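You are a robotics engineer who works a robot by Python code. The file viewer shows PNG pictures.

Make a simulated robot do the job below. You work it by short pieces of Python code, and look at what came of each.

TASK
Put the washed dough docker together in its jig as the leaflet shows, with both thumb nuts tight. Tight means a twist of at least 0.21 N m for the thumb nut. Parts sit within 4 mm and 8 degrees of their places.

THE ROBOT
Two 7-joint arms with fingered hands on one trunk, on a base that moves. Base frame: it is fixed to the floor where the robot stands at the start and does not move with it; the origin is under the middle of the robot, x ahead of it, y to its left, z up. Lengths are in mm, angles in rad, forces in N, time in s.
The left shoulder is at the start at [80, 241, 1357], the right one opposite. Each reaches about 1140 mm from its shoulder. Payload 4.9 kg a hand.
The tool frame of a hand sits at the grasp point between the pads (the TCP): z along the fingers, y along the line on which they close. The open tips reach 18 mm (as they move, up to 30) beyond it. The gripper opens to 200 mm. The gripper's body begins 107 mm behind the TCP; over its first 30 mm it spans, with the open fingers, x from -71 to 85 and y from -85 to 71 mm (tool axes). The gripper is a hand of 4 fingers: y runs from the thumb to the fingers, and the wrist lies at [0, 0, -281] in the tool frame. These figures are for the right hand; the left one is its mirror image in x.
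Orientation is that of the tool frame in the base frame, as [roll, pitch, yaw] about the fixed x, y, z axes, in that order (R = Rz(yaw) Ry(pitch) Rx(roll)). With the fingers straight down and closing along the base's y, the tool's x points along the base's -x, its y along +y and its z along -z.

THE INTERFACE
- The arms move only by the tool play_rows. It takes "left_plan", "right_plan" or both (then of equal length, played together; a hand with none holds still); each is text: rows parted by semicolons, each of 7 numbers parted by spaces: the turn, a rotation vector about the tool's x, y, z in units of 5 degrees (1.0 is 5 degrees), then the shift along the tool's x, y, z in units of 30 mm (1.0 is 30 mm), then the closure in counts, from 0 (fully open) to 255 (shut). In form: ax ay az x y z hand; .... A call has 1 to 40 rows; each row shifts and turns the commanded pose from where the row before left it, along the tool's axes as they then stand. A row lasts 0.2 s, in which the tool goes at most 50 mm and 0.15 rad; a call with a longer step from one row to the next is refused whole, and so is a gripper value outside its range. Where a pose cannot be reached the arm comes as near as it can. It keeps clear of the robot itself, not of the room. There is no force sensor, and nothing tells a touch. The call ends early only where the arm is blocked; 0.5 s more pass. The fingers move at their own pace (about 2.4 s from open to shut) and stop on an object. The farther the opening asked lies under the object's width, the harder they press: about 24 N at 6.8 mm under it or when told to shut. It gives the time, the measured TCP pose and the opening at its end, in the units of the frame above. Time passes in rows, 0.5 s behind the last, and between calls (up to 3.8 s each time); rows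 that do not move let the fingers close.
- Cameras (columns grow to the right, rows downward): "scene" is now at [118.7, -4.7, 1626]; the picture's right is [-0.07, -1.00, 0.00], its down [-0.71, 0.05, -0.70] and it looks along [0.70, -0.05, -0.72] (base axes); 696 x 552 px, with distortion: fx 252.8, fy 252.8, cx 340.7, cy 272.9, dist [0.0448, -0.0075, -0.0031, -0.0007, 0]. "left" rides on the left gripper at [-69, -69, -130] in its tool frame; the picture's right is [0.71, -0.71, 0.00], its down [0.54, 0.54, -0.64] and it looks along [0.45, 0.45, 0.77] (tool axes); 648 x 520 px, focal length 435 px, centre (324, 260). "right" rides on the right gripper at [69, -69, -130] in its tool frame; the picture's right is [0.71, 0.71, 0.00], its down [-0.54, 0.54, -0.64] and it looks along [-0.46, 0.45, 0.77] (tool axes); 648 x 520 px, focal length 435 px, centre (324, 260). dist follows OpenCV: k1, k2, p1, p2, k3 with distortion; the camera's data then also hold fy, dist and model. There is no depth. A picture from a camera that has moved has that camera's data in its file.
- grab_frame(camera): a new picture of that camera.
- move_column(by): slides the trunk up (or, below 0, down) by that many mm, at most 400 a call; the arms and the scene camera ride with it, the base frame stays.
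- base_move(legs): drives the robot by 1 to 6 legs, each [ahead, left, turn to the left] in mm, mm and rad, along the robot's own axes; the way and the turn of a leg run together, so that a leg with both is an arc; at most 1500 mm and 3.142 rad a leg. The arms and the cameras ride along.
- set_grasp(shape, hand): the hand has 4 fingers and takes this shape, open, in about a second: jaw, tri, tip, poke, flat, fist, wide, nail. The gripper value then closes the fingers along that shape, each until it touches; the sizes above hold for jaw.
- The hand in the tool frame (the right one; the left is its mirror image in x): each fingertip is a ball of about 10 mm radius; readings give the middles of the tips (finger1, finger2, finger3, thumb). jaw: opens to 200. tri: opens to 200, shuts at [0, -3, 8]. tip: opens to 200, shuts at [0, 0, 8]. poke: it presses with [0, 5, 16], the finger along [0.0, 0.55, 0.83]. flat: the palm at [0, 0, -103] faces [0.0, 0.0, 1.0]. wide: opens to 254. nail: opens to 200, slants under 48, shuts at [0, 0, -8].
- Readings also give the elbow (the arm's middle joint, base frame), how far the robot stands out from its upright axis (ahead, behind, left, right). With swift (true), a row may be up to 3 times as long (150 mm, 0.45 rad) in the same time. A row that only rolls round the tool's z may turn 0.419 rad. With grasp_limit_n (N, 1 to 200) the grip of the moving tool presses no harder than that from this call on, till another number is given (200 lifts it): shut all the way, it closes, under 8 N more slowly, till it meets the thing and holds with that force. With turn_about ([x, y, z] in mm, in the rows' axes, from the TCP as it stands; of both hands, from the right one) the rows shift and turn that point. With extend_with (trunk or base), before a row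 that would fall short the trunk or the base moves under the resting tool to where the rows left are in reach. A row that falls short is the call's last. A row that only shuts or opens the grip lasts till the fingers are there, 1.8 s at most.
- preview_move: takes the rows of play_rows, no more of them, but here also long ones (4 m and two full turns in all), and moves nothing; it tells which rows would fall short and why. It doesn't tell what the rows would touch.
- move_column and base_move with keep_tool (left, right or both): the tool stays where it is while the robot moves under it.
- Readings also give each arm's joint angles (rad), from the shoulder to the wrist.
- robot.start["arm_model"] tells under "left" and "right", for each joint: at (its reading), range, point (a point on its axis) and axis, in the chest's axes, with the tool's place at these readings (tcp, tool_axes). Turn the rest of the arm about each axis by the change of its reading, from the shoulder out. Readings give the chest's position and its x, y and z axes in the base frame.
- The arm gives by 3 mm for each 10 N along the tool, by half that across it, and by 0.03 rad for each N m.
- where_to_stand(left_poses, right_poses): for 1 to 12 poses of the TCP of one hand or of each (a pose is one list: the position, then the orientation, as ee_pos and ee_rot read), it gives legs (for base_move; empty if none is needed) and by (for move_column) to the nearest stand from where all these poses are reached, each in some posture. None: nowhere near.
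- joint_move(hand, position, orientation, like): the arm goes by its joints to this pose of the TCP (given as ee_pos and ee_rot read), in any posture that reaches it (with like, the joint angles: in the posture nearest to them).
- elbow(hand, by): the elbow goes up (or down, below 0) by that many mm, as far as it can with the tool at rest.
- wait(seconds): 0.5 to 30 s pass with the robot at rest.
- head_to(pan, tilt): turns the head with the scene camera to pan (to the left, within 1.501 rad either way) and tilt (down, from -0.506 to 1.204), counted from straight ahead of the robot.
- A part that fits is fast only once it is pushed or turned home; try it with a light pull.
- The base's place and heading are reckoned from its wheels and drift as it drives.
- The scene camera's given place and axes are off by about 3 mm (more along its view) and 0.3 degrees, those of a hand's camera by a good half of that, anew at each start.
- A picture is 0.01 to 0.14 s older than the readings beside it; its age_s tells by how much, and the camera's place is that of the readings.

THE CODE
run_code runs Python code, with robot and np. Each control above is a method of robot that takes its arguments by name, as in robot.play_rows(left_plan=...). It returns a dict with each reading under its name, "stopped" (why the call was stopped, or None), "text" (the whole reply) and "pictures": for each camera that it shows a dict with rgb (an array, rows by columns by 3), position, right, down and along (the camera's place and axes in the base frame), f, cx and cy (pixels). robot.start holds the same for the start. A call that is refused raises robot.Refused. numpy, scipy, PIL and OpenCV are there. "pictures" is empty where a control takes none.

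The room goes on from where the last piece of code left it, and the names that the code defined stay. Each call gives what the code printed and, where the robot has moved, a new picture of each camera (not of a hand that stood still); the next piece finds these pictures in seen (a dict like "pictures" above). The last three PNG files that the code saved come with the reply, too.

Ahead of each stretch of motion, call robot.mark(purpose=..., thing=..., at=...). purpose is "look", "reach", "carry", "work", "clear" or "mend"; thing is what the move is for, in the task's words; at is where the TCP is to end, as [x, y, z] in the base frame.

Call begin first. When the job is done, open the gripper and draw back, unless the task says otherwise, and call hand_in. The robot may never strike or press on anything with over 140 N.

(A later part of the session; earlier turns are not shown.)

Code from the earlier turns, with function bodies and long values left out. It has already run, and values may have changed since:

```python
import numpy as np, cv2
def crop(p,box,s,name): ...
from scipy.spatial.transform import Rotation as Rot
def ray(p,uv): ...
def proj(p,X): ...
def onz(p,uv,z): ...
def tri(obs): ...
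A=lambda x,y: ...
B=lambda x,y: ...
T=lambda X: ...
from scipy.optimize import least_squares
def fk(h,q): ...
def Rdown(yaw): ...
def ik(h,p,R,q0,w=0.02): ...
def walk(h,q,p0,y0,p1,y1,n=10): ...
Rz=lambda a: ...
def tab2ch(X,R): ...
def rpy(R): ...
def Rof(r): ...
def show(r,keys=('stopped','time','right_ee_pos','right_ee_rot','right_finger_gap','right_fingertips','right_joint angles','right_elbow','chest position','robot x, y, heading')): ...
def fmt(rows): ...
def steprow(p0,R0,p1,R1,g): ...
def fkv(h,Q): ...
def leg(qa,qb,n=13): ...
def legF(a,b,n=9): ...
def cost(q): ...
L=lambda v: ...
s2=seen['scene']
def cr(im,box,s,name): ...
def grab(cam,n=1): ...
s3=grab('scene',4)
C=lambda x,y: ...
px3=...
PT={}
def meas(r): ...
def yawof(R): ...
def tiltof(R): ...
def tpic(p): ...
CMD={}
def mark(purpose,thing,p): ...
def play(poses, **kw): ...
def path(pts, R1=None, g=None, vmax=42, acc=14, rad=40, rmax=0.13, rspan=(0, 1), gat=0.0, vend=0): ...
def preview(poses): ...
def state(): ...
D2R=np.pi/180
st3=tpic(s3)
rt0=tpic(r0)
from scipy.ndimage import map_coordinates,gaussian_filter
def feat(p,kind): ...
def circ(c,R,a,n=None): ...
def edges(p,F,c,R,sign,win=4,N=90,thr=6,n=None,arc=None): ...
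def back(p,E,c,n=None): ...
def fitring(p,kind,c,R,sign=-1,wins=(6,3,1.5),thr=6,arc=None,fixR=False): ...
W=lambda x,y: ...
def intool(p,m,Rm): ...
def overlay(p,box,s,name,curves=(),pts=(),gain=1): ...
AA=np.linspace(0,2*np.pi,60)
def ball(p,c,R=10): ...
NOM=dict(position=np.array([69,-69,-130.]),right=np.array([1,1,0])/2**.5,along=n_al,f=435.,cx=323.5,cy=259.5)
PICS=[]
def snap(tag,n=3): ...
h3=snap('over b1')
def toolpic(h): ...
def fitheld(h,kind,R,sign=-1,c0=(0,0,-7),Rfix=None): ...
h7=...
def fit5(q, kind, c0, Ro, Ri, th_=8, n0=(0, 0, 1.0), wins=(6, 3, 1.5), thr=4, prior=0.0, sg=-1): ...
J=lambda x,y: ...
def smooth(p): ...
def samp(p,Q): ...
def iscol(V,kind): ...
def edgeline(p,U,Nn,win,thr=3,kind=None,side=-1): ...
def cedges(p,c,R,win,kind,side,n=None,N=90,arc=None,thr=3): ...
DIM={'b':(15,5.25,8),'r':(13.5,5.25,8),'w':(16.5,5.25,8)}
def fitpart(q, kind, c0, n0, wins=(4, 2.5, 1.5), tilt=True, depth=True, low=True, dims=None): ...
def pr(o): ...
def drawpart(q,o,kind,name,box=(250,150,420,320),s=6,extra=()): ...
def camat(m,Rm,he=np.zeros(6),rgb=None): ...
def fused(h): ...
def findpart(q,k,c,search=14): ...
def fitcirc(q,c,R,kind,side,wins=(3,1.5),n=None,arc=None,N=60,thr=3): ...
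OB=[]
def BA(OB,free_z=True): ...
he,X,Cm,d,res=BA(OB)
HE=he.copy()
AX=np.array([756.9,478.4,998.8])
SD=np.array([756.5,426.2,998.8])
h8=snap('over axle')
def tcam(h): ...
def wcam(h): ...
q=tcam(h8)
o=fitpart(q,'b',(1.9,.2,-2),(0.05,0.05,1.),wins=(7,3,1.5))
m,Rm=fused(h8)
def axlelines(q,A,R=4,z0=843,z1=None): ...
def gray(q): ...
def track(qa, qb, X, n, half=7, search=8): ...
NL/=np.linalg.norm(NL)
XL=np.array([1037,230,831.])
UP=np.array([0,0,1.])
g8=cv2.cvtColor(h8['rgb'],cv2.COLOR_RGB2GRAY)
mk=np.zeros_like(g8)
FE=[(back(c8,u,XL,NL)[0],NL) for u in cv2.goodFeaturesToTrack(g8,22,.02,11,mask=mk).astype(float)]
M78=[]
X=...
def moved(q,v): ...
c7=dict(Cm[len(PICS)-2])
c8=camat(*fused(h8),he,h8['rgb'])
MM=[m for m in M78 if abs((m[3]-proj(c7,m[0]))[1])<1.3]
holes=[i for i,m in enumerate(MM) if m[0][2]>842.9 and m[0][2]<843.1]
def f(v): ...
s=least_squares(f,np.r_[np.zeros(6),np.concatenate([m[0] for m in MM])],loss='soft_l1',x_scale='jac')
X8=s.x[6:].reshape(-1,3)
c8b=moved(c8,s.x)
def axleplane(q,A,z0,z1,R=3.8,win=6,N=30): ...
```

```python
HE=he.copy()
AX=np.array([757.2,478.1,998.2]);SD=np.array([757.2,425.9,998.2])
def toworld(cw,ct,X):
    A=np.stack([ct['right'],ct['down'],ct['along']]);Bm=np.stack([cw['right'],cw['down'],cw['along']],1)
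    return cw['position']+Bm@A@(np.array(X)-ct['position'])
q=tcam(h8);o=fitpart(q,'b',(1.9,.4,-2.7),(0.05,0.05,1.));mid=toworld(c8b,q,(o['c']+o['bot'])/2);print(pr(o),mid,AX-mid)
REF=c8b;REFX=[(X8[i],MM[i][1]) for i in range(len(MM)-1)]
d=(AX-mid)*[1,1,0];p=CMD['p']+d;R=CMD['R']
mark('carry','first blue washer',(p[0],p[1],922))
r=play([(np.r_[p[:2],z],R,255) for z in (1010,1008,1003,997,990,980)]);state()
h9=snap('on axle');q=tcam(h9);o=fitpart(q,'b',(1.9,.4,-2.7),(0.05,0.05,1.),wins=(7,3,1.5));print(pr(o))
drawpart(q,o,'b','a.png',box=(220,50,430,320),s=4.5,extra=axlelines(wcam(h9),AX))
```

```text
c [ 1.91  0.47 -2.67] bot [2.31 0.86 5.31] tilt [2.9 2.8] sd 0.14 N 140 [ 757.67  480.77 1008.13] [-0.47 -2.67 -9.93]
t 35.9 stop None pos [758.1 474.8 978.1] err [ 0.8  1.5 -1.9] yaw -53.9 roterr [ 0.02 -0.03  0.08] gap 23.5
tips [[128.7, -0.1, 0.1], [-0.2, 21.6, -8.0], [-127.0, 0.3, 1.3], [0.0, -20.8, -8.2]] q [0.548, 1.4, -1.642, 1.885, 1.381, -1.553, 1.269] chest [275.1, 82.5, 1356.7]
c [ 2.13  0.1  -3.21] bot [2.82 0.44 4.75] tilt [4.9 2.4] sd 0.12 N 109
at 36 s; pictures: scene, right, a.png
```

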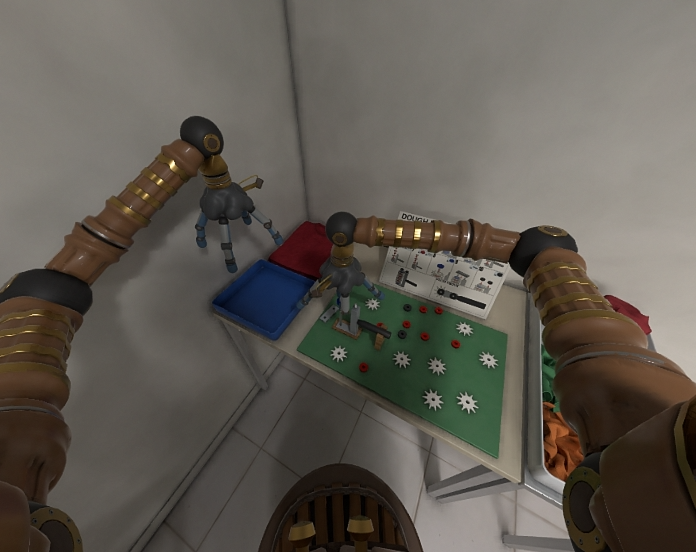

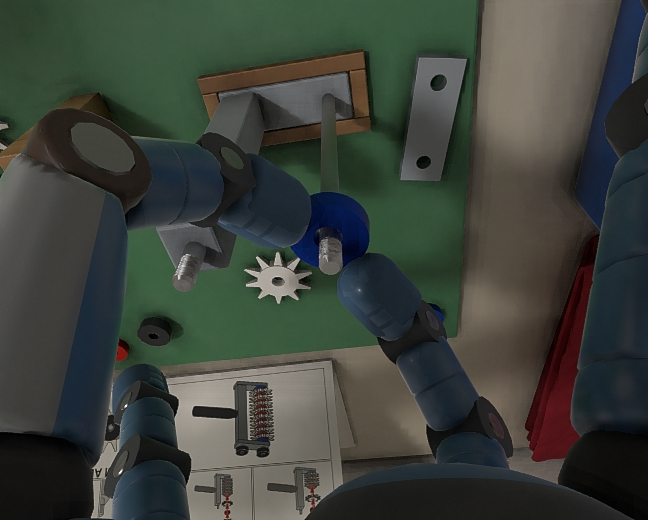

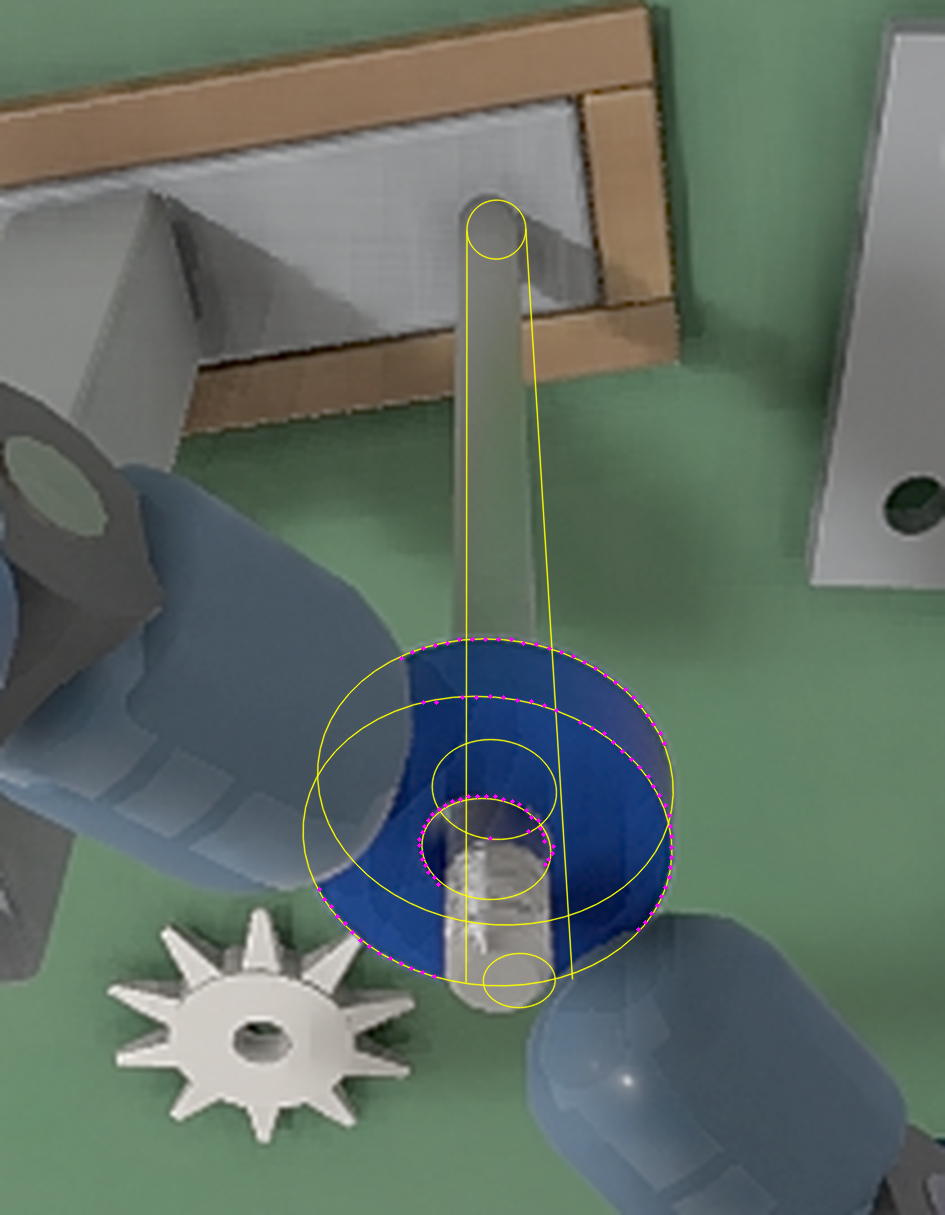

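```python
def localize(h,verbose=True,search=9):
    q0=wcam(h);Xs=[];Us=[]
    for X,n in REFX:
        u,s=track(REF,q0,X,n,search=search)
        if s>.85:Xs.append(X);Us.append(u)
    Xs=np.array(Xs);Us=np.array(Us)
    f=lambda v:np.r_[((proj(moved(q0,v),Xs)-Us)/.15).ravel(),v[:3]/2,v[3:]/.002]
    s=least_squares(f,np.zeros(6),loss='cauchy',x_scale='jac');e=np.linalg.norm(s.fun[:-6].reshape(-1,2),axis=1)*.15
    q=moved(q0,s.x);q['ok']=(int((e<.5).sum()),int(((e<.5)&(Xs[:,0]<900)).sum()))
    if verbose:print('loc',s.x[:3].round(2),np.degrees(s.x[3:]).round(2),'inl',q['ok'],'of',len(e),'med %.2f'%np.median(e))
    return q
c9=localize(h9);print(axleplane(c9,AX,875,950,win=3))
print('tcp true-cmd',toworld(c9,q,(0,0,0))-CMD['p'],'washer',toworld(c9,q,(o['c']+o['bot'])/2))
print('tip',tri([(c7,(480+338/16-.5,140+497/16-.5)),(c9,(220+500/4.5-.5,50+978/4.5-.5))]))
qt=tcam(h9)
ex,ey=np.array([1.,0,0]),np.array([0,1.,0])
for n,u,nn,off in [('f2 dip side',(432,322),ex,11),('f2 pip side',(500,425),ex,13),('th dip side',(231,160),ex,11),('th pip side',(100,146),ex,13),('f3 dip side',(126,402),ey,-11),('f3 pip side',(116,473),ey,-13)]:
    print(n,back(qt,np.array([u],float),nn*off,nn)[0])
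qt2=tcam(h3)
for n,u,nn,off in [('f2 dip side',(445,335),ex,11),('f2 pip side',(508,437),ex,13),('th dip side',(202,136),ex,11),('th pip side',(66,129),ex,13)]:
    print('open40',n,back(qt2,np.array([u],float),nn*off,nn)[0])
# jig
for n,u,z in [('post top',(221,975),978),('post top',(461,942),978),('post top',(443,710),978),('post top',(207,748),978),('wood',(50,193),841),('wood',(847,63),841),('wood',(830,448),841)]:print(n,onz(c7,J(*u),z))
c1=Cm[0]
for n,u1,u7 in [('handle end',(333,380),(163,131)),('cradle',(367,374),(182,102))]:print(n,tri([(c1,u1),(c7,u7)]))
for u in [(361,263),(400,265)]:print('cradle foot',onz(c1,u,835))
for u in [(208,62),(234,59),(248,110)]:print('cradle foot',onz(c7,u,835))
for u in [(367,374),(402,374),(363,410),(396,410)]:print('cradle top',onz(c1,u,915))
for u in [(583,215),(555,175)]:print('tray',onz(c8b,u,870))
```

```text
loc [ 0.14  1.42 -0.79] [-0.01 -0.07 -0.  ] inl (23, 8) of 24 med 0.11
(array([0.13, 0.99, 0.  ]), np.float64(0.2244289093911911), np.float64(0.0010871068901969856), np.float64(3.947111633914644))
tcp true-cmd [ 0.61  2.09 -1.4 ] washer [756.7  477.57 977.82]
tip (array([757.17, 478.27, 997.83]), [0.3, 0.3])
f2 dip side [ 11.    46.99 -19.68]
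f2 pip side [ 13.    73.78 -51.33]
th dip side [ 11.   -47.21 -19.76]
th pip side [ 13.  -73.1 -52.7]
f3 dip side [-107.81  -11.    -26.8 ]
f3 pip side [-84.79 -13.   -64.37]
open40 f2 dip side [ 11.    54.85 -21.28]
open40 f2 pip side [ 13.    77.25 -54.38]
open40 th dip side [ 11.   -56.94 -19.49]
open40 th pip side [ 13.   -78.92 -54.44]
post top [767.63 413.9  978.  ]
post top [767.54 435.81 978.  ]
post top [744.89 435.28 978.  ]
post top [745.26 415.11 978.  ]
wood [732.79 403.34 841.  ]
wood [733.19 502.33 841.  ]
wood [780.4  502.79 841.  ]
handle end (array([747.86, 301.34, 917.85]), [1.3, 1.3])
cradle (array([731.63, 320.03, 924.2 ]), [2.8, 2.8])
cradle foot [733.58 320.36 835.  ]
cradle foot [735.25 347.23 835.  ]
cradle foot [732.92 318.21 835.  ]
cradle foot [733.82 337.49 835.  ]
cradle foot [771.73 337.66 835.  ]
cradle top [747.55 319.49 915.  ]
cradle top [747.42 339.22 915.  ]
cradle top [784.99 319.53 915.  ]
cradle top [784.84 339.96 915.  ]
tray [872.08 656.22 870.  ]
tray [834.15 629.48 870.  ]
at 36 s; pictures: none, as the robot has not moved
```

```python
AX=np.array([757.1,478.2,998.0])
p=CMD['p'].copy();R=CMD['R'];p[:2]+=[.3,.4]
r=play(path([(p[0],p[1],923)],vmax=22,acc=9))
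h=snap('low on axle');o=fitpart(tcam(h),'b',(2.1,.1,-3.2),(0.05,0.05,1.),wins=(7,3,1.5));print(pr(o))
mark('clear','first blue washer',(p[0],p[1],1020))
r=play([(CMD['p'],R,196)]);state()
h10=snap('released');c10=localize(h10)
overlay(h10,(200,60,450,380),3.5,'a.png',[ball(dict(NOM),c) for c in h10['tips']],gain=1.6)
```

```text
t 37.5 stop None pos [758.7 475.  922.4] err [ 1.1  1.3 -0.6] yaw -53.9 roterr [ 0.02 -0.03  0.08] gap 23.5
c [ 2.38  0.4  -3.01] bot [3.39 0.54 4.92] tilt [7.2 1. ] sd 0.12 N 115
t 39.0 stop None pos [758.8 474.8 922.5] err [ 1.2  1.1 -0.5] yaw -53.9 roterr [ 0.09 -0.12  0.08] gap 47.3
tips [[143.5, 0.1, -10.4], [-0.9, 33.6, -8.7], [-142.2, 0.4, -9.5], [0.6, -33.3, -8.3]] q [0.548, 1.339, -1.717, 1.848, 1.3, -1.496, 1.253] chest [277.9, 83.5, 1356.4]
loc [ 0.39  0.53 -0.64] [-0.04 -0.02 -0.02] inl (10, 4) of 14 med 0.24
at 39 s; pictures: scene, right, a.png
```

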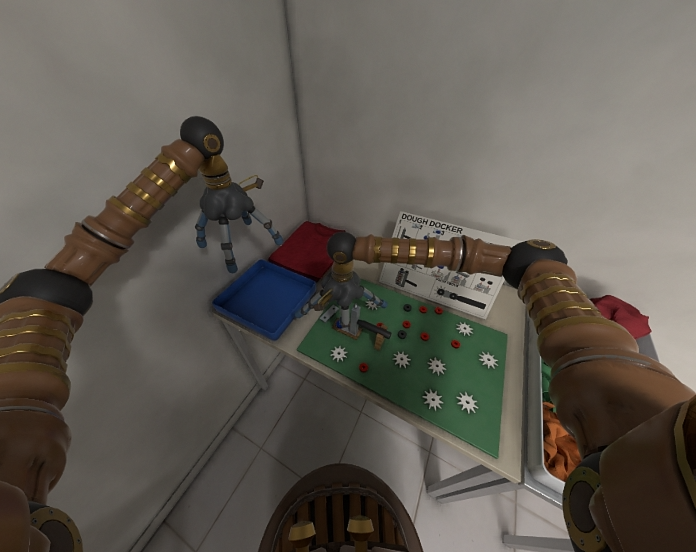

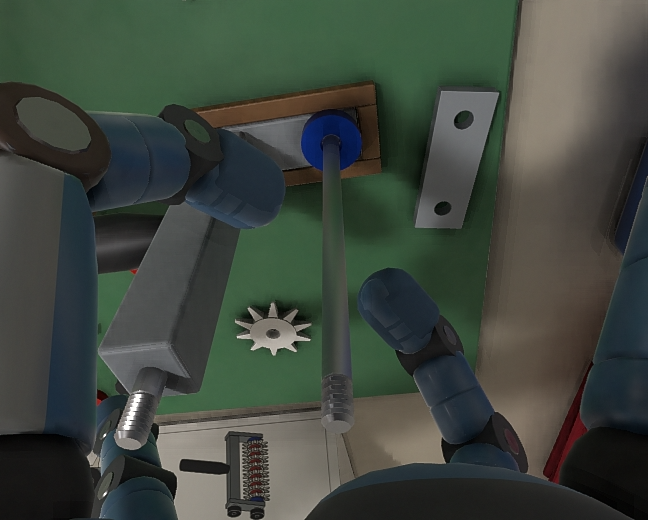

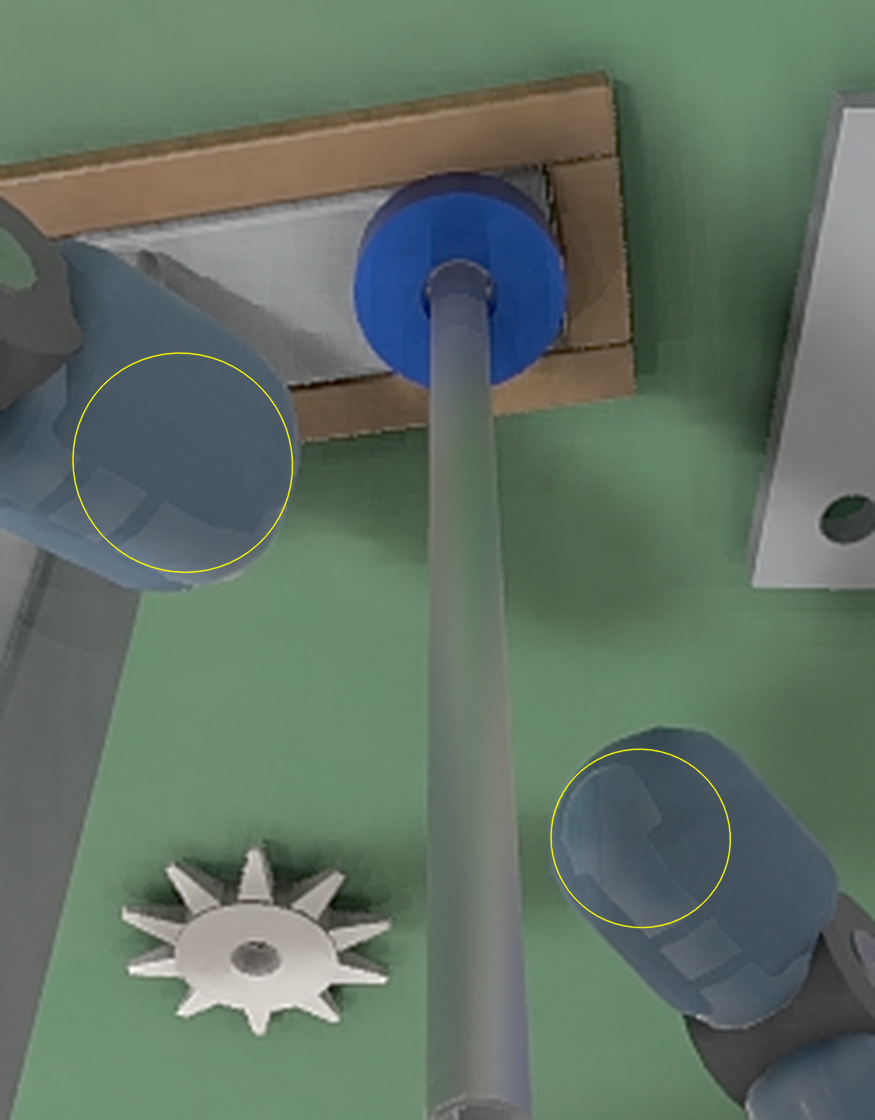

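```python
o=fitpart(c10,'b',(757.1,478.2,851),(0,0,-1.),tilt=False);print('seated',pr(o))
ZT=843.2;ZM=835.2
PARTS={k:np.array([v[0]-3.3,v[1]-2.7,ZT]) for k,v in PT.items() if k not in('b1',)}
for k,v in X.items() if isinstance(X,dict) else []: pass
he_,XB,Cm,_,_=BA(OB)
for k,v in XB.items():
    if k!='b1': print(k,(v-PARTS[k]).round(1),end=';');PARTS[k]=v.copy()
def wheelphase(q,c,n=None):
    a=np.linspace(0,2*np.pi,360,endpoint=False);z=0;w=0
    for R_,dz in((21,1.6),(23,2.),(25,2.4),(27,2.8)):
        cc=np.array(c,float)+(np.array([0,0,-dz]) if n is None else n*dz)
        U=proj(q,circ(cc,R_,a,n));V=samp(q,U);m=(V[:,0]-.6*V[:,1])*(V[:,0]>V[:,2]*.95)
        z=z+((m-m.mean())*np.exp(10j*a)).sum();w+=np.abs(m-m.mean()).sum()
    return np.degrees(np.angle(z)/10)%36,abs(z)/w
PH={}
print()
for k in [k for k in PARTS if k[0]=='w']:
    s=''
    for nm,q in [('h1',Cm[0]),('h3',Cm[2]),('h7',c7),('h9',c9),('h10',c10)]:
        u=proj(q,PARTS[k])
        if 40<u[0]<610 and 40<u[1]<470:
            ph,w=wheelphase(q,PARTS[k]);s+=' %s %.1f(%.2f)'%(nm,ph,w)
    c=onz(st3,C(*px3[k]),838);ph,w=wheelphase(st3,c);PH[k]=ph
    print(k,PARTS[k],'scene %.1f(%.2f)'%(ph,w),s)
st2=tpic(s2)
print('bin',tri([(rt0,(308,240)),(st2,(443,347))]),tri([(st3,(528,468)),(st2,(443,347))]),tri([(st3,(540,287)),(st2,(455,225))]))
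crop(s3,(480,260,640,520),4,'a.png');crop(s2,(400,200,560,400),4,'b.png')
```

```text
seated c [756.21 478.51 850.46] bot [756.21 478.51 842.46] tilt [0. 0.] sd 0.14 N 139
b2 [-0.3 -0.7 -0. ];r1 [-0.5 -0.7 -0. ];r2 [ 0.6  0.2 -0. ];r3 [ 0.1  0.  -0. ];r4 [-0.2  0.2 -0. ];r5 [-0.9  0.3 -0. ];r6 [-0.9  0.9 -0. ];w2 [ 0.2 -0.2 -0. ];w3 [ 0.9  0.1 -0. ];w4 [ 0.4 -0.3 -0. ];w5 [ 0.1  0.8 -0. ];
w1 [703.52  36.69 843.2 ] scene 16.3(0.67) 
w2 [662.93 125.36 843.16] scene 29.3(0.73)  h3 29.1(0.61)
w3 [769.14 138.24 843.16] scene 23.8(0.74)  h1 25.7(0.48) h3 24.3(0.67)
w4 [737.98 243.9  843.16] scene 8.1(0.70)  h1 8.3(0.69) h3 6.6(0.35) h7 8.4(0.69)
w5 [658.47 434.19 843.16] scene 20.4(0.77)  h1 20.5(0.69)
w6 [900.93 415.35 843.2 ] scene 23.9(0.69)  h1 21.2(0.19) h7 26.8(0.41) h9 23.6(0.58) h10 23.7(0.62)
w7 [954.17  84.45 843.2 ] scene 8.3(0.51)  h1 17.7(0.09) h7 17.8(0.05)
w8 [867.18  -1.57 843.2 ] scene 7.6(0.70)  h3 2.8(0.24)
bin (array([ 610.33, -120.08,  871.74]), [6.4, 6.4]) (array([ 633.09, -128.21,  815.61]), [7.3, 7.3]) (array([1141.  ,  -87.53,  972.67]), [9.0, 9.0])
at 39 s; pictures: a.png, b.png
```

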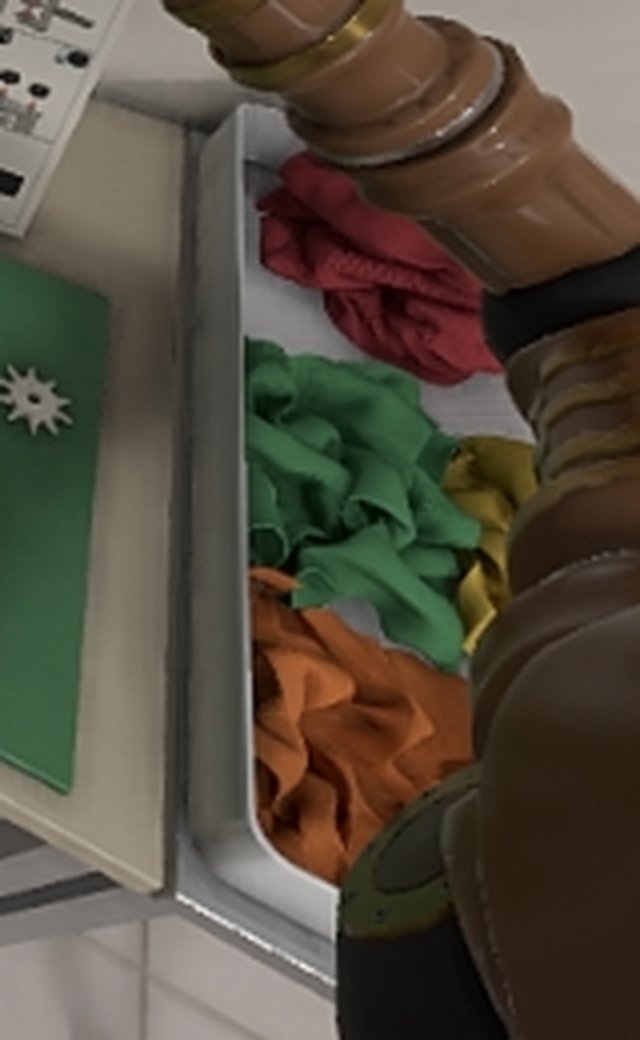

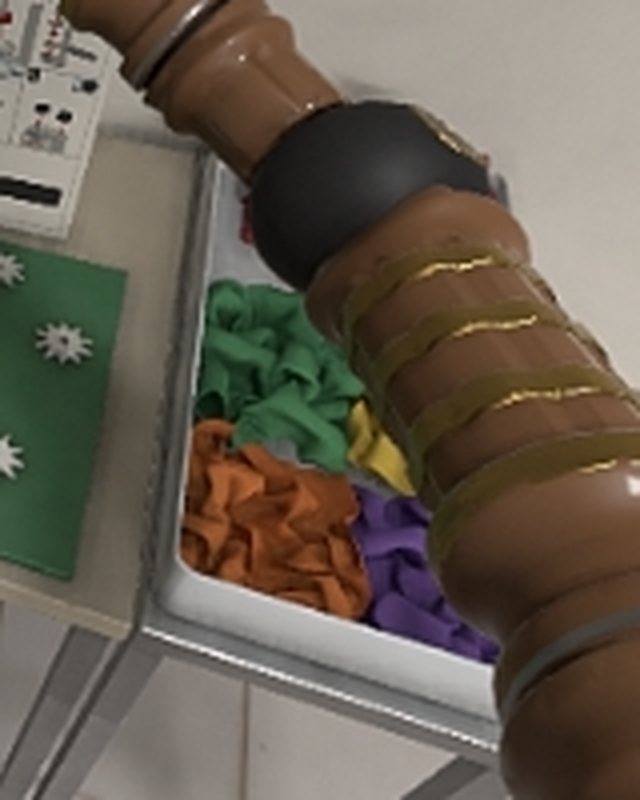

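```python
PARTS['k1'][2]=PARTS['k2'][2]=850
PARTS['pA']=np.array([756.55,544.6,ZT]);PARTS['pB']=np.array([807.8,535.4,ZT])
STACK=dict(top=851.2,n=1,R=15)
def handpts(tip=33.4,both=True):
    out=[]
    def chain(ax,sgn,J_,lab):
        for (r0_,z0,w0),(r1_,z1,w1) in zip(J_[:-1],J_[1:]):
            for t in np.linspace(0,1,6):
                v=np.zeros(3);v[ax]=sgn*(r0_+(r1_-r0_)*t);v[2]=z0+(z1-z0)*t;out.append((*v,w0+(w1-w0)*t,lab))
    for s in(1,-1):
        chain(1,s,[(tip,-8.5,10),(tip+26,-21,12),(73.5+(tip-21.7)*.6,-55,15),(52,-120,19)],0)
        chain(0,s,[(143.5,-10.5,11),(124,-33,12),(95,-67,15),(52,-120,19)],1)
        if both: chain(0,s,[(128,-2,11),(108,-27,12),(85,-64,15)],1)
    for z in(-150,-190,-230):out.append((0,0,z,47,2))
    for a in np.arange(8)*np.pi/4:out.append((40*np.cos(a),40*np.sin(a),-133,30,2))
    out.append((69,-69,-135,22,2));out.append((0,0,-281,65,2))
    return np.array(out)
def sdbox(P,c,h,ang=0):
    d=(P-c)@Rz(ang);q=np.abs(d)-h;return np.linalg.norm(np.maximum(q,0),axis=1)+np.minimum(q.max(1),0)
def sdcyl(P,c,R,z0,z1):
    q=np.stack([np.hypot(P[:,0]-c[0],P[:,1]-c[1])-R,np.abs(P[:,2]-(z0+z1)/2)-(z1-z0)/2],1);return np.linalg.norm(np.maximum(q,0),axis=1)+np.minimum(q.max(1),0)
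RAD={'w':29.5,'r':13.5,'b':15,'k':15}
def obst(P,skip=(),rem=None):
    D={}
    for k,c in (PARTS if rem is None else rem).items():
        if k in skip or k[0]=='p':continue
        D[k]=sdcyl(P,c,RAD[k[0]],ZM-20,c[2])
    if 'pA' in PARTS and 'plate' not in skip:
        a,b=PARTS['pA'],PARTS['pB'];D['plate']=sdbox(P,(a+b)/2-[0,0,10],np.array([40,14.5,10]),np.arctan2(*(b-a)[1::-1]))
    D['post']=sdbox(P,np.array([756.8,425.5,900]),np.array([11.5,11.5,79]));D['stud']=sdcyl(P,SD,4,900,998)
    if 'axle' not in skip: D['axle']=sdcyl(P,AX,4,840,998);D['stack']=sdcyl(P,AX,29.5,835,STACK['top'])
    D['wood']=sdbox(P,np.array([757,453,832]),np.array([24.5,50,10]))
    D['handle']=sdbox(P,np.array([757,357,912]),np.array([14,58,14]));D['cradle']=sdbox(P,np.array([757,329,875]),np.array([25,11,48]))
    Rl=Rot.from_euler('y',np.radians(26)).as_matrix();D['leaflet']=sdbox((P-np.array([1104,230,965]))@Rl,np.zeros(3),np.array([4,215,152]))
    D['tray']=sdbox(P,np.array([765,770,835]),np.array([170,160,42]));D['bin']=sdbox(P,np.array([900,-315,800]),np.array([310,200,100]))
    D['cloth']=sdbox(P,np.array([1090,780,830]),np.array([150,170,30]))
    return D
def clearance(p,R,skip=(),tip=33.4,both=True,rem=None):
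    H=handpts(tip,both);P=np.array(p)+H[:,:3]@R.T;D=obst(P,skip,rem)
    k=min(D,key=lambda k:(D[k]-H[:,3]).min());return round(float((D[k]-H[:,3]).min()),1),k
def cands(k,rem=None):
    c=PARTS[k]
    ys=[y for y in (PH[k]+18-90+36*np.arange(-5,6)) if -150<y<30] if k[0]=='w' else np.arange(-144,30,9.)
    return [(round(float(y),1),)+clearance((c[0],c[1],836),Rdown(y*D2R),(k,),33.4 if k[0]=='w' else 30,rem=rem) for y in ys]
for k in PARTS:
    if k[0]=='p':continue
    cs=cands(k)
    print(k,PARTS[k][:2].round(),cs if k[0]=='w' else [(c[0],c[1]) for c in cs if c[1]>7])
```

```text
b2 [968. 537.] []
r1 [654. 342.] []
r2 [877. 101.] [(-63.0, 8.8), (-54.0, 19.5), (-45.0, 12.0), (9.0, 9.8)]
r3 [855. 200.] [(-117.0, 12.0), (-108.0, 17.5), (-99.0, 17.8)]
r4 [873. 271.] [(-144.0, 9.4)]
r5 [966. 235.] []
r6 [988. 183.] []
r7 [822. 351.] []
w1 [704.  37.] [(-127.7, -16.2, 'w3'), (-91.7, -2.7, 'bin'), (-55.7, -8.3, 'w2'), (-19.7, -7.6, 'w8'), (16.3, 5.2, 'w2')]
w2 [663. 125.] [(-114.7, -16.2, 'w4'), (-78.7, -5.0, 'w1'), (-42.7, 7.4, 'w1'), (-6.7, -8.5, 'w3'), (29.3, 4.5, 'w1')]
w3 [769. 138.] [(-120.2, -16.2, 'w1'), (-84.2, -12.2, 'w4'), (-48.2, -6.2, 'w8'), (-12.2, -6.9, 'r2'), (23.8, -3.5, 'w2')]
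w4 [738. 244.] [(-135.9, -6.4, 'w2'), (-99.9, -25.7, 'handle'), (-63.9, -13.8, 'w3'), (-27.9, -17.2, 'handle'), (8.1, -12.2, 'r4')]
w5 [658. 434.] [(-123.6, -4.0, 'plate'), (-87.6, -8.6, 'post'), (-51.6, -21.3, 'cradle'), (-15.6, -20.0, 'handle'), (20.4, -19.2, 'stack')]
w6 [901. 415.] [(-120.1, -14.3, 'b2'), (-84.1, 4.4, 'k2'), (-48.1, -7.7, 'plate'), (-12.1, -15.0, 'wood'), (23.9, 6.3, 'cradle')]
w7 [954.  84.] [(-135.7, -16.2, 'w8'), (-99.7, -7.1, 'r5'), (-63.7, 13.5, 'r3'), (-27.7, -15.1, 'leaflet'), (8.3, -15.8, 'leaflet')]
w8 [867.  -2.] [(-136.4, -16.2, 'w7'), (-100.4, -38.7, 'bin'), (-64.4, -27.0, 'bin'), (-28.4, 7.9, 'w1'), (7.6, 18.0, 'leaflet')]
k1 [825. 271.] []
k2 [944. 290.] [(-117.0, 13.8), (-108.0, 18.4), (-99.0, 11.1)]
at 39 s; pictures: none, as the robot has not moved
```

```python
import functools
keys=[k for k in PARTS if k[0] in 'wrb']
TAB={}
for k in keys+['k1','k2']:
    c=PARTS[k];ys=[y for y in (PH[k]+18-90+36*np.arange(-6,7)) if -160<y<35] if k[0]=='w' else np.arange(-150,31,3.)
    H=handpts(33.4 if k[0]=='w' else 29);TAB[k]=[]
    for y in ys:
        P=np.array([c[0],c[1],836])+H[:,:3]@Rdown(y*D2R).T;D={a:float((d-H[:,3]).min()) for a,d in obst(P,(k,)).items()}
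        TAB[k].append((y,min(v for a,v in D.items() if a not in keys),min((a for a in D if a not in keys),key=D.get),{a:v for a,v in D.items() if a in keys and v<15}))
    b=sorted(TAB[k],key=lambda t:-t[1])[:4];print(k,[(round(t[0]),round(t[1],1),t[2]) for t in b])
def bestyaw(k,rem):
    sc=[(min([t[1],12]+[v for a,v in t[3].items() if a in rem])-abs(t[0]+54)*.02,t[0]) for t in TAB[k]];return max(sc)
@functools.lru_cache(None)
def solve(rem):
    ws=[k for k in rem if k[0]=='w'];rs=[k for k in rem if k[0]=='r']
    if not ws: return 0,()
    out=[]
    for k in (ws if len(ws)>len(rs) else rs):
        s,y=bestyaw(k,rem);c,seq=solve(rem-{k});out.append((c+max(0,12-s)**2,((k,round(float(y),1),round(float(s+abs(y+54)*.02),1)),)+seq))
    return min(out)
print(solve(frozenset(keys)))
```

```text
b2 [(-21, 3.3, 'cloth'), (-24, 3.2, 'tray'), (-18, 2.5, 'cloth'), (-15, 1.8, 'cloth')]
r1 [(-45, 17.2, 'handle'), (-48, 16.7, 'handle'), (-51, 14.1, 'handle'), (-42, 12.4, 'handle')]
r2 [(-129, 55.1, 'k2'), (-132, 52.1, 'leaflet'), (-48, 51.6, 'k1'), (-126, 49.2, 'k2')]
r3 [(-102, 35.4, 'handle'), (-105, 34.8, 'k1'), (-27, 33.4, 'k1'), (-99, 33.1, 'k1')]
r4 [(-150, 17.0, 'k1'), (30, 17.0, 'k1'), (-147, 15.5, 'k1'), (27, 15.3, 'k2')]
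r5 [(-111, 7.1, 'leaflet'), (-69, 7.1, 'leaflet'), (-108, 5.9, 'leaflet'), (-72, 5.9, 'leaflet')]
r6 [(-111, -12.9, 'leaflet'), (-108, -14.1, 'leaflet'), (-72, -14.1, 'leaflet'), (-126, -14.2, 'leaflet')]
r7 [(-135, -16.5, 'handle'), (-138, -16.7, 'handle'), (0, -17.5, 'handle'), (-3, -17.6, 'handle')]
w1 [(-20, 60.9, 'bin'), (16, 59.4, 'bin'), (-128, 27.2, 'bin'), (-56, 22.1, 'bin')]
w2 [(-7, 102.5, 'handle'), (-43, 102.5, 'handle'), (-79, 88.6, 'bin'), (29, 58.1, 'k1')]
w3 [(24, 72.6, 'handle'), (-156, 67.5, 'handle'), (-48, 61.0, 'k1'), (-12, 50.8, 'k1')]
w4 [(-64, 7.4, 'k1'), (-136, 2.7, 'handle'), (8, -11.3, 'cradle'), (-28, -17.2, 'handle')]
w5 [(-124, -4.0, 'plate'), (-88, -8.6, 'post'), (-160, -19.2, 'stack'), (20, -19.2, 'stack')]
w6 [(-156, 6.3, 'cradle'), (24, 6.3, 'cradle'), (-84, 4.4, 'k2'), (-120, -5.6, 'k1')]
w7 [(-64, 18.4, 'leaflet'), (-100, 11.9, 'leaflet'), (-136, -14.8, 'leaflet'), (-28, -15.1, 'leaflet')]
w8 [(-28, 27.6, 'bin'), (8, 18.0, 'leaflet'), (-136, 3.6, 'bin'), (-64, -27.0, 'bin')]
k1 [(-84, 17.1, 'handle'), (-87, 13.8, 'handle'), (-90, 10.6, 'handle'), (-81, 10.2, 'wood')]
k2 [(-111, 26.8, 'leaflet'), (-69, 26.8, 'leaflet'), (-108, 25.5, 'leaflet'), (-72, 25.5, 'leaflet')]
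(np.float64(1994.1254913427347), (('w7', -63.7, 12.0), ('r2', -54.0, 12.0), ('w8', 7.6, 12.0), ('r7', -135.0, -16.5), ('w1', -19.7, 12.0), ('r6', -111.0, -12.9), ('w2', -42.7, 12.0), ('r3', -81.0, 12.0), ('w3', -12.2, 12.0), ('r5', -69.0, 7.1), ('w4', -63.9, 7.4), ('r1', -51.0, 12.0), ('w5', -123.6, -4.0), ('r4', 6.0, 12.0), ('w6', 23.9, 6.3)))
at 39 s; pictures: none, as the robot has not moved
```

```python
def pathclear(ps,skip=(),tip=33.4,both=False,fn=None):
    fn=fn or clearance;best=(999,);p0,R0=CMD['p'],CMD['R']
    for p,R,g in ps:
        for t in(.33,.67,1):
            c=fn(p0+(np.array(p)-p0)*t,R,skip,tip,both)
            if c[0]<best[0]:best=c+((p0+(np.array(p)-p0)*t).round(),)
        p0=np.array(p)
    return best
k='w7';c=PARTS[k];yw=-63.7
p=CMD['p']
ps=path([(p[0],p[1],1045),(c[0]-25,c[1]+70,1000),(c[0],c[1],915),(c[0],c[1],872)],Rdown(yw*D2R),rad=30,rspan=(.25,.9),vmax=46,acc=14)
print(len(ps),pathclear(ps),preview(ps))
mark('reach','first wheel',(c[0],c[1],836))
r=play(ps);state()
h=snap('hov w7');q=wcam(h);o=findpart(q,k,c);print(pr(o),wheelphase(q,o['c']))
drawpart(q,o,'w','a.png',box=(220,100,430,320),s=5)
```

```text
17 (12.5, 'post', array([758., 474., 926.])) every row is in reach
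right fingertips at the last pose, as now bent (base frame): [[899.0, -177.0, 881.0], [936.0, -319.0, 880.0], [907.0, -462.0, 882.0], [870.0, -321.0, 880.0]]
t 43.5 stop None pos [954.1  86.  871.8] err [-0.1  1.5 -0.2] yaw -63.5 roterr [-0.07  0.    0.16] gap 47.3
tips [[144.1, -0.4, -11.1], [-0.9, 33.6, -8.7], [-145.3, 0.3, -14.1], [0.6, -33.3, -8.3]] q [1.361, 1.328, -1.827, 1.857, 1.257, -1.4, 0.649] chest [275.9, 80.7, 1356.9]
c [951.54  84.48 843.2 ] bot [951.54  84.48 835.2 ] tilt [-0.  0.] sd 0.15 N 124 (np.float64(8.340658202478519), np.float64(0.5874477346276253))
at 44 s; pictures: scene, right, a.png
```

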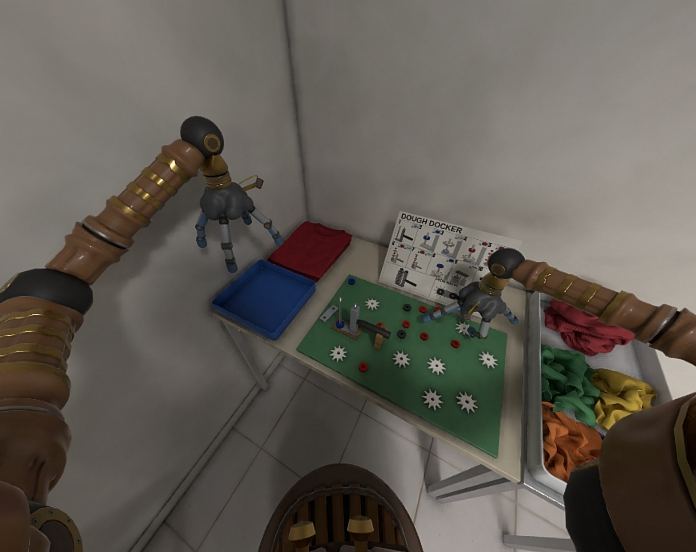

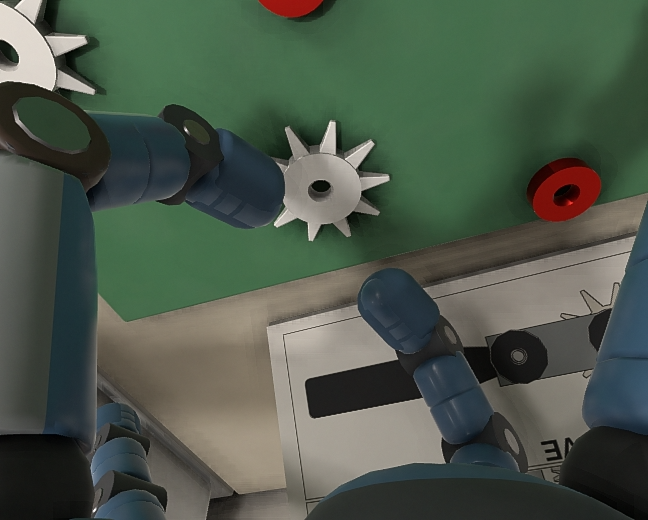

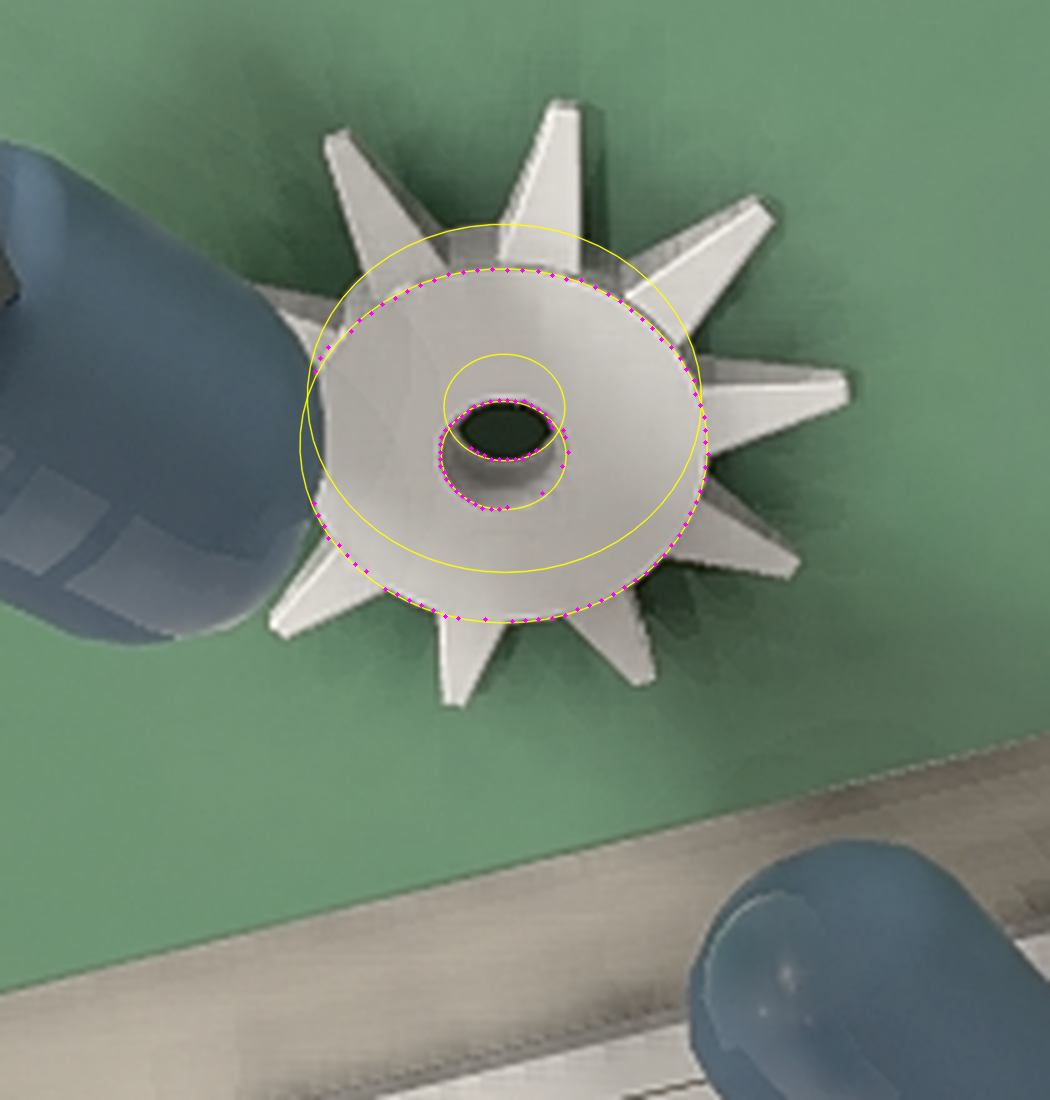

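```python
m,Rm=fused(h);ct=Rm.T@(o['c']-m);print(ct,pr(fitpart(q,'w',o['c'],(0,0,-1.),tilt=False)))
tg=CMD['p']+Rm@(ct-np.array([.5,.3,-8.]));print(tg)
r=play(path([tg+[0,0,16],tg],vmax=14,acc=6,rad=8));state()
h=snap('down w7');qt=tcam(h);o=fitpart(qt,'w',(.5,.3,-8),(0,0,1.));print(pr(o))
drawpart(qt,o,'w','a.png',box=(200,130,450,360),s=5,extra=[ball(qt,c) for c in h['tips']])
```

```text
[ 0.7  -2.52 28.75] c [952.07  84.39 842.34] bot [952.07  84.39 834.34] tilt [-0.  0.] sd 0.14 N 125
[951.58  83.31 835.25]
t 45.0 stop None pos [951.5  83.2 835.6] err [-0.1 -0.1  0.3] yaw -63.5 roterr [-0.07  0.    0.16] gap 47.3
tips [[144.1, -0.4, -11.1], [-0.9, 33.6, -8.7], [-145.3, 0.3, -14.1], [0.6, -33.3, -8.3]] q [1.363, 1.281, -1.868, 1.824, 1.204, -1.367, 0.635] chest [275.8, 80.8, 1356.9]
c [ 0.29  1.99 -6.22] bot [0.29 2.02 1.78] tilt [-0.   0.2] sd 0.12 N 143
at 45 s; pictures: scene, right, a.png
```

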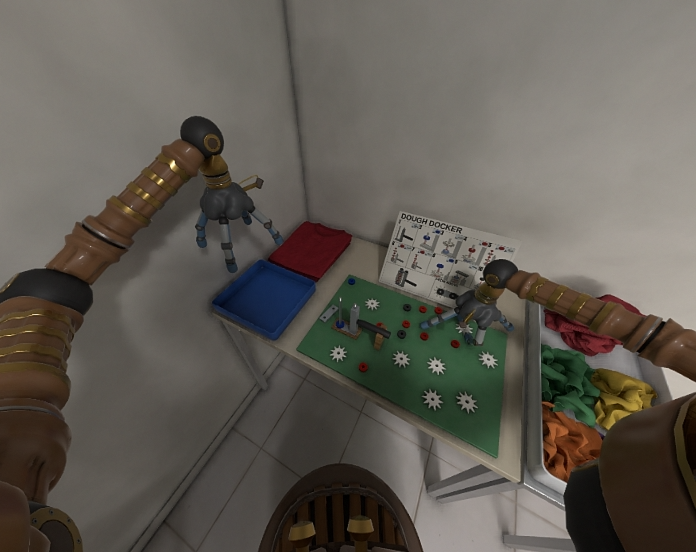

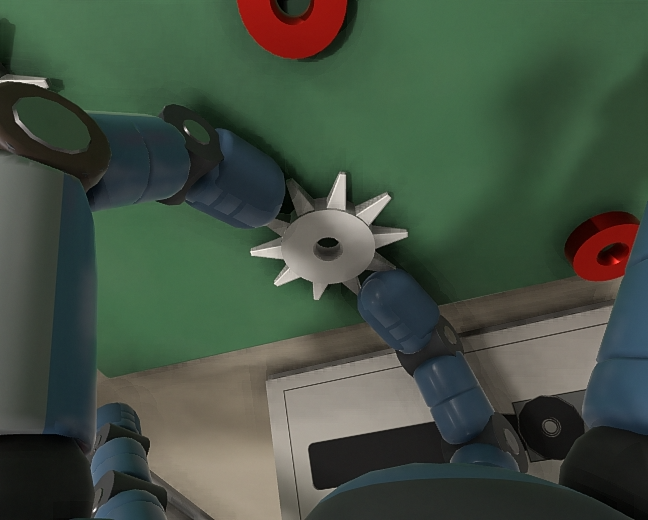

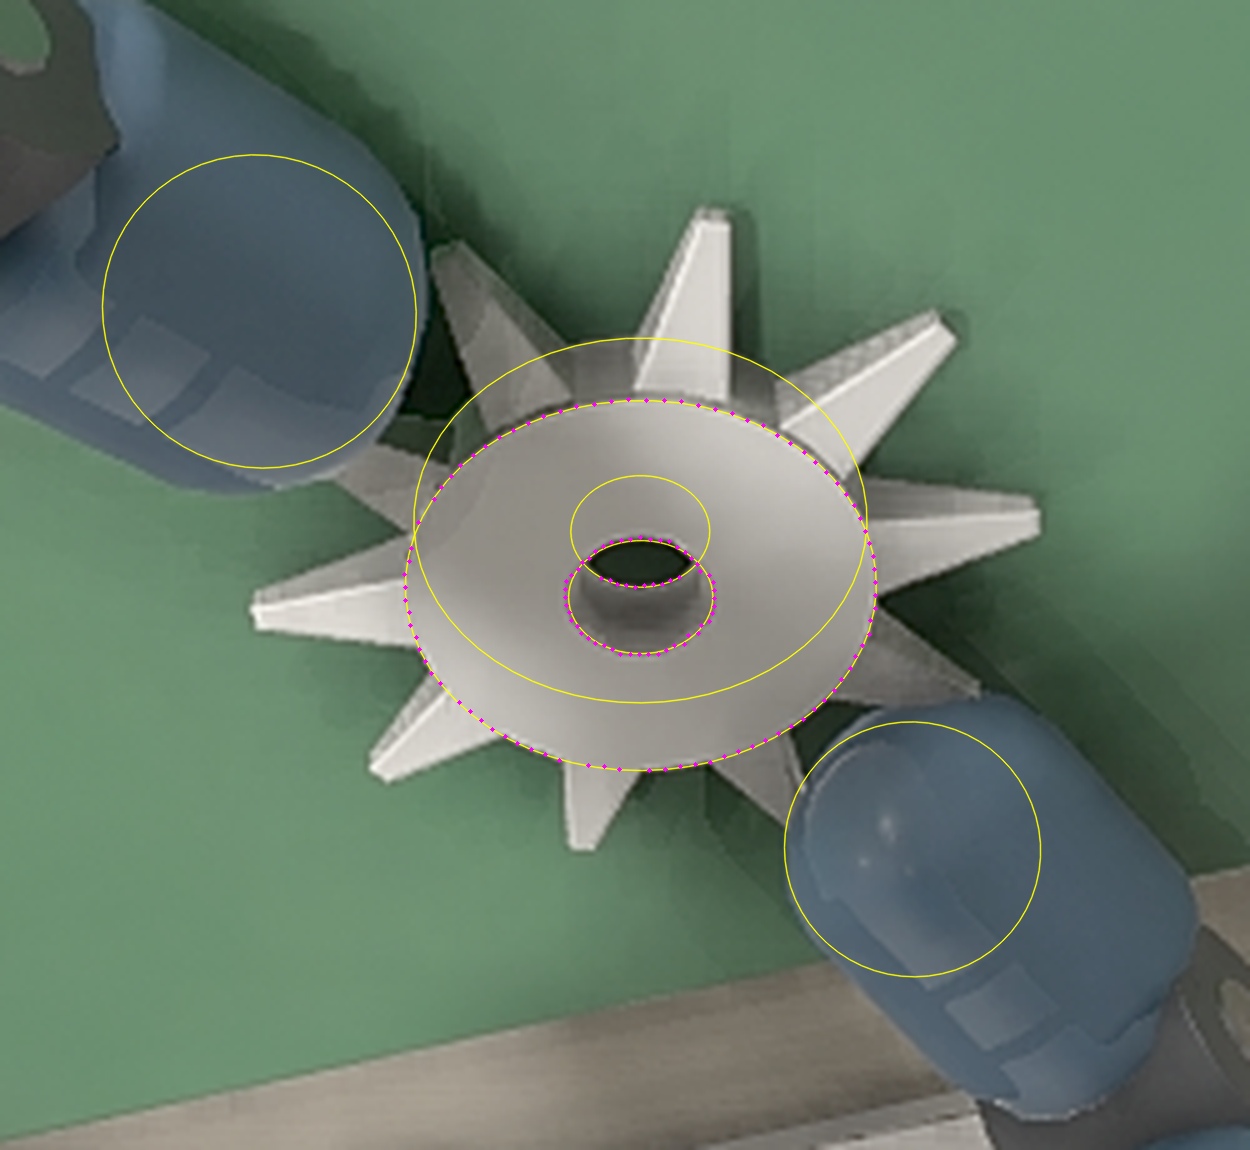

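```python
p=CMD['p']+CMD['R']@np.array([0,.7,2.8]);R=CMD['R']
r=play([(p,R,196),(p,R,255),(p,R,255)],grasp_limit_n=5);state()
h=snap('shut w7');qt=tcam(h);o=fitpart(qt,'w',(.5,.5,-9),(0,0,1.));print(pr(o))
drawpart(qt,o,'w','a.png',box=(200,130,450,360),s=4,extra=[ball(qt,c) for c in h['tips']])
mark('carry','first wheel',(757,478,925))
r=play([(p+[0,0,z],R,255) for z in (6,14,22,30)]);state()
h=snap('lift w7');qt=tcam(h);o=fitpart(qt,'w',o['c'],(0,0,1.),wins=(7,3,1.5));print(pr(o))
drawpart(qt,o,'w','b.png',box=(200,130,450,360),s=4,extra=[ball(qt,c) for c in h['tips']])
```

```text
t 46.3 stop None pos [952.3  84.1 837. ] err [0.1 0.4 4.5] yaw -63.5 roterr [-0.04 -0.06  0.16] gap 29.5
tips [[142.9, -0.4, -10.8], [0.2, 28.8, -5.1], [-145.3, 0.3, -14.1], [-0.5, -27.8, -4.7]] q [1.361, 1.281, -1.866, 1.822, 1.204, -1.367, 0.635] chest [274.5, 81.3, 1355.3]
c [-0.07  1.36 -6.26] bot [-1.42  2.59  1.53] tilt [-9.7  8.8] sd 0.17 N 68
t 47.6 stop None pos [952.4  82.2 862. ] err [ 0.2 -1.4 -0.5] yaw -63.5 roterr [-0.07  0.    0.16] gap 27.2
tips [[142.9, -0.4, -10.8], [0.0, 39.8, -2.7], [-145.3, 0.3, -14.1], [-0.4, -13.2, -5.0]] q [1.367, 1.316, -1.838, 1.855, 1.243, -1.393, 0.646] chest [275.2, 81.0, 1353.9]
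c [-3.11  3.21 -1.17] bot [-4.56  4.41  6.61] tilt [-10.5   8.6] sd 0.16 N 33
at 48 s; pictures: scene, right, a.png, b.png
```

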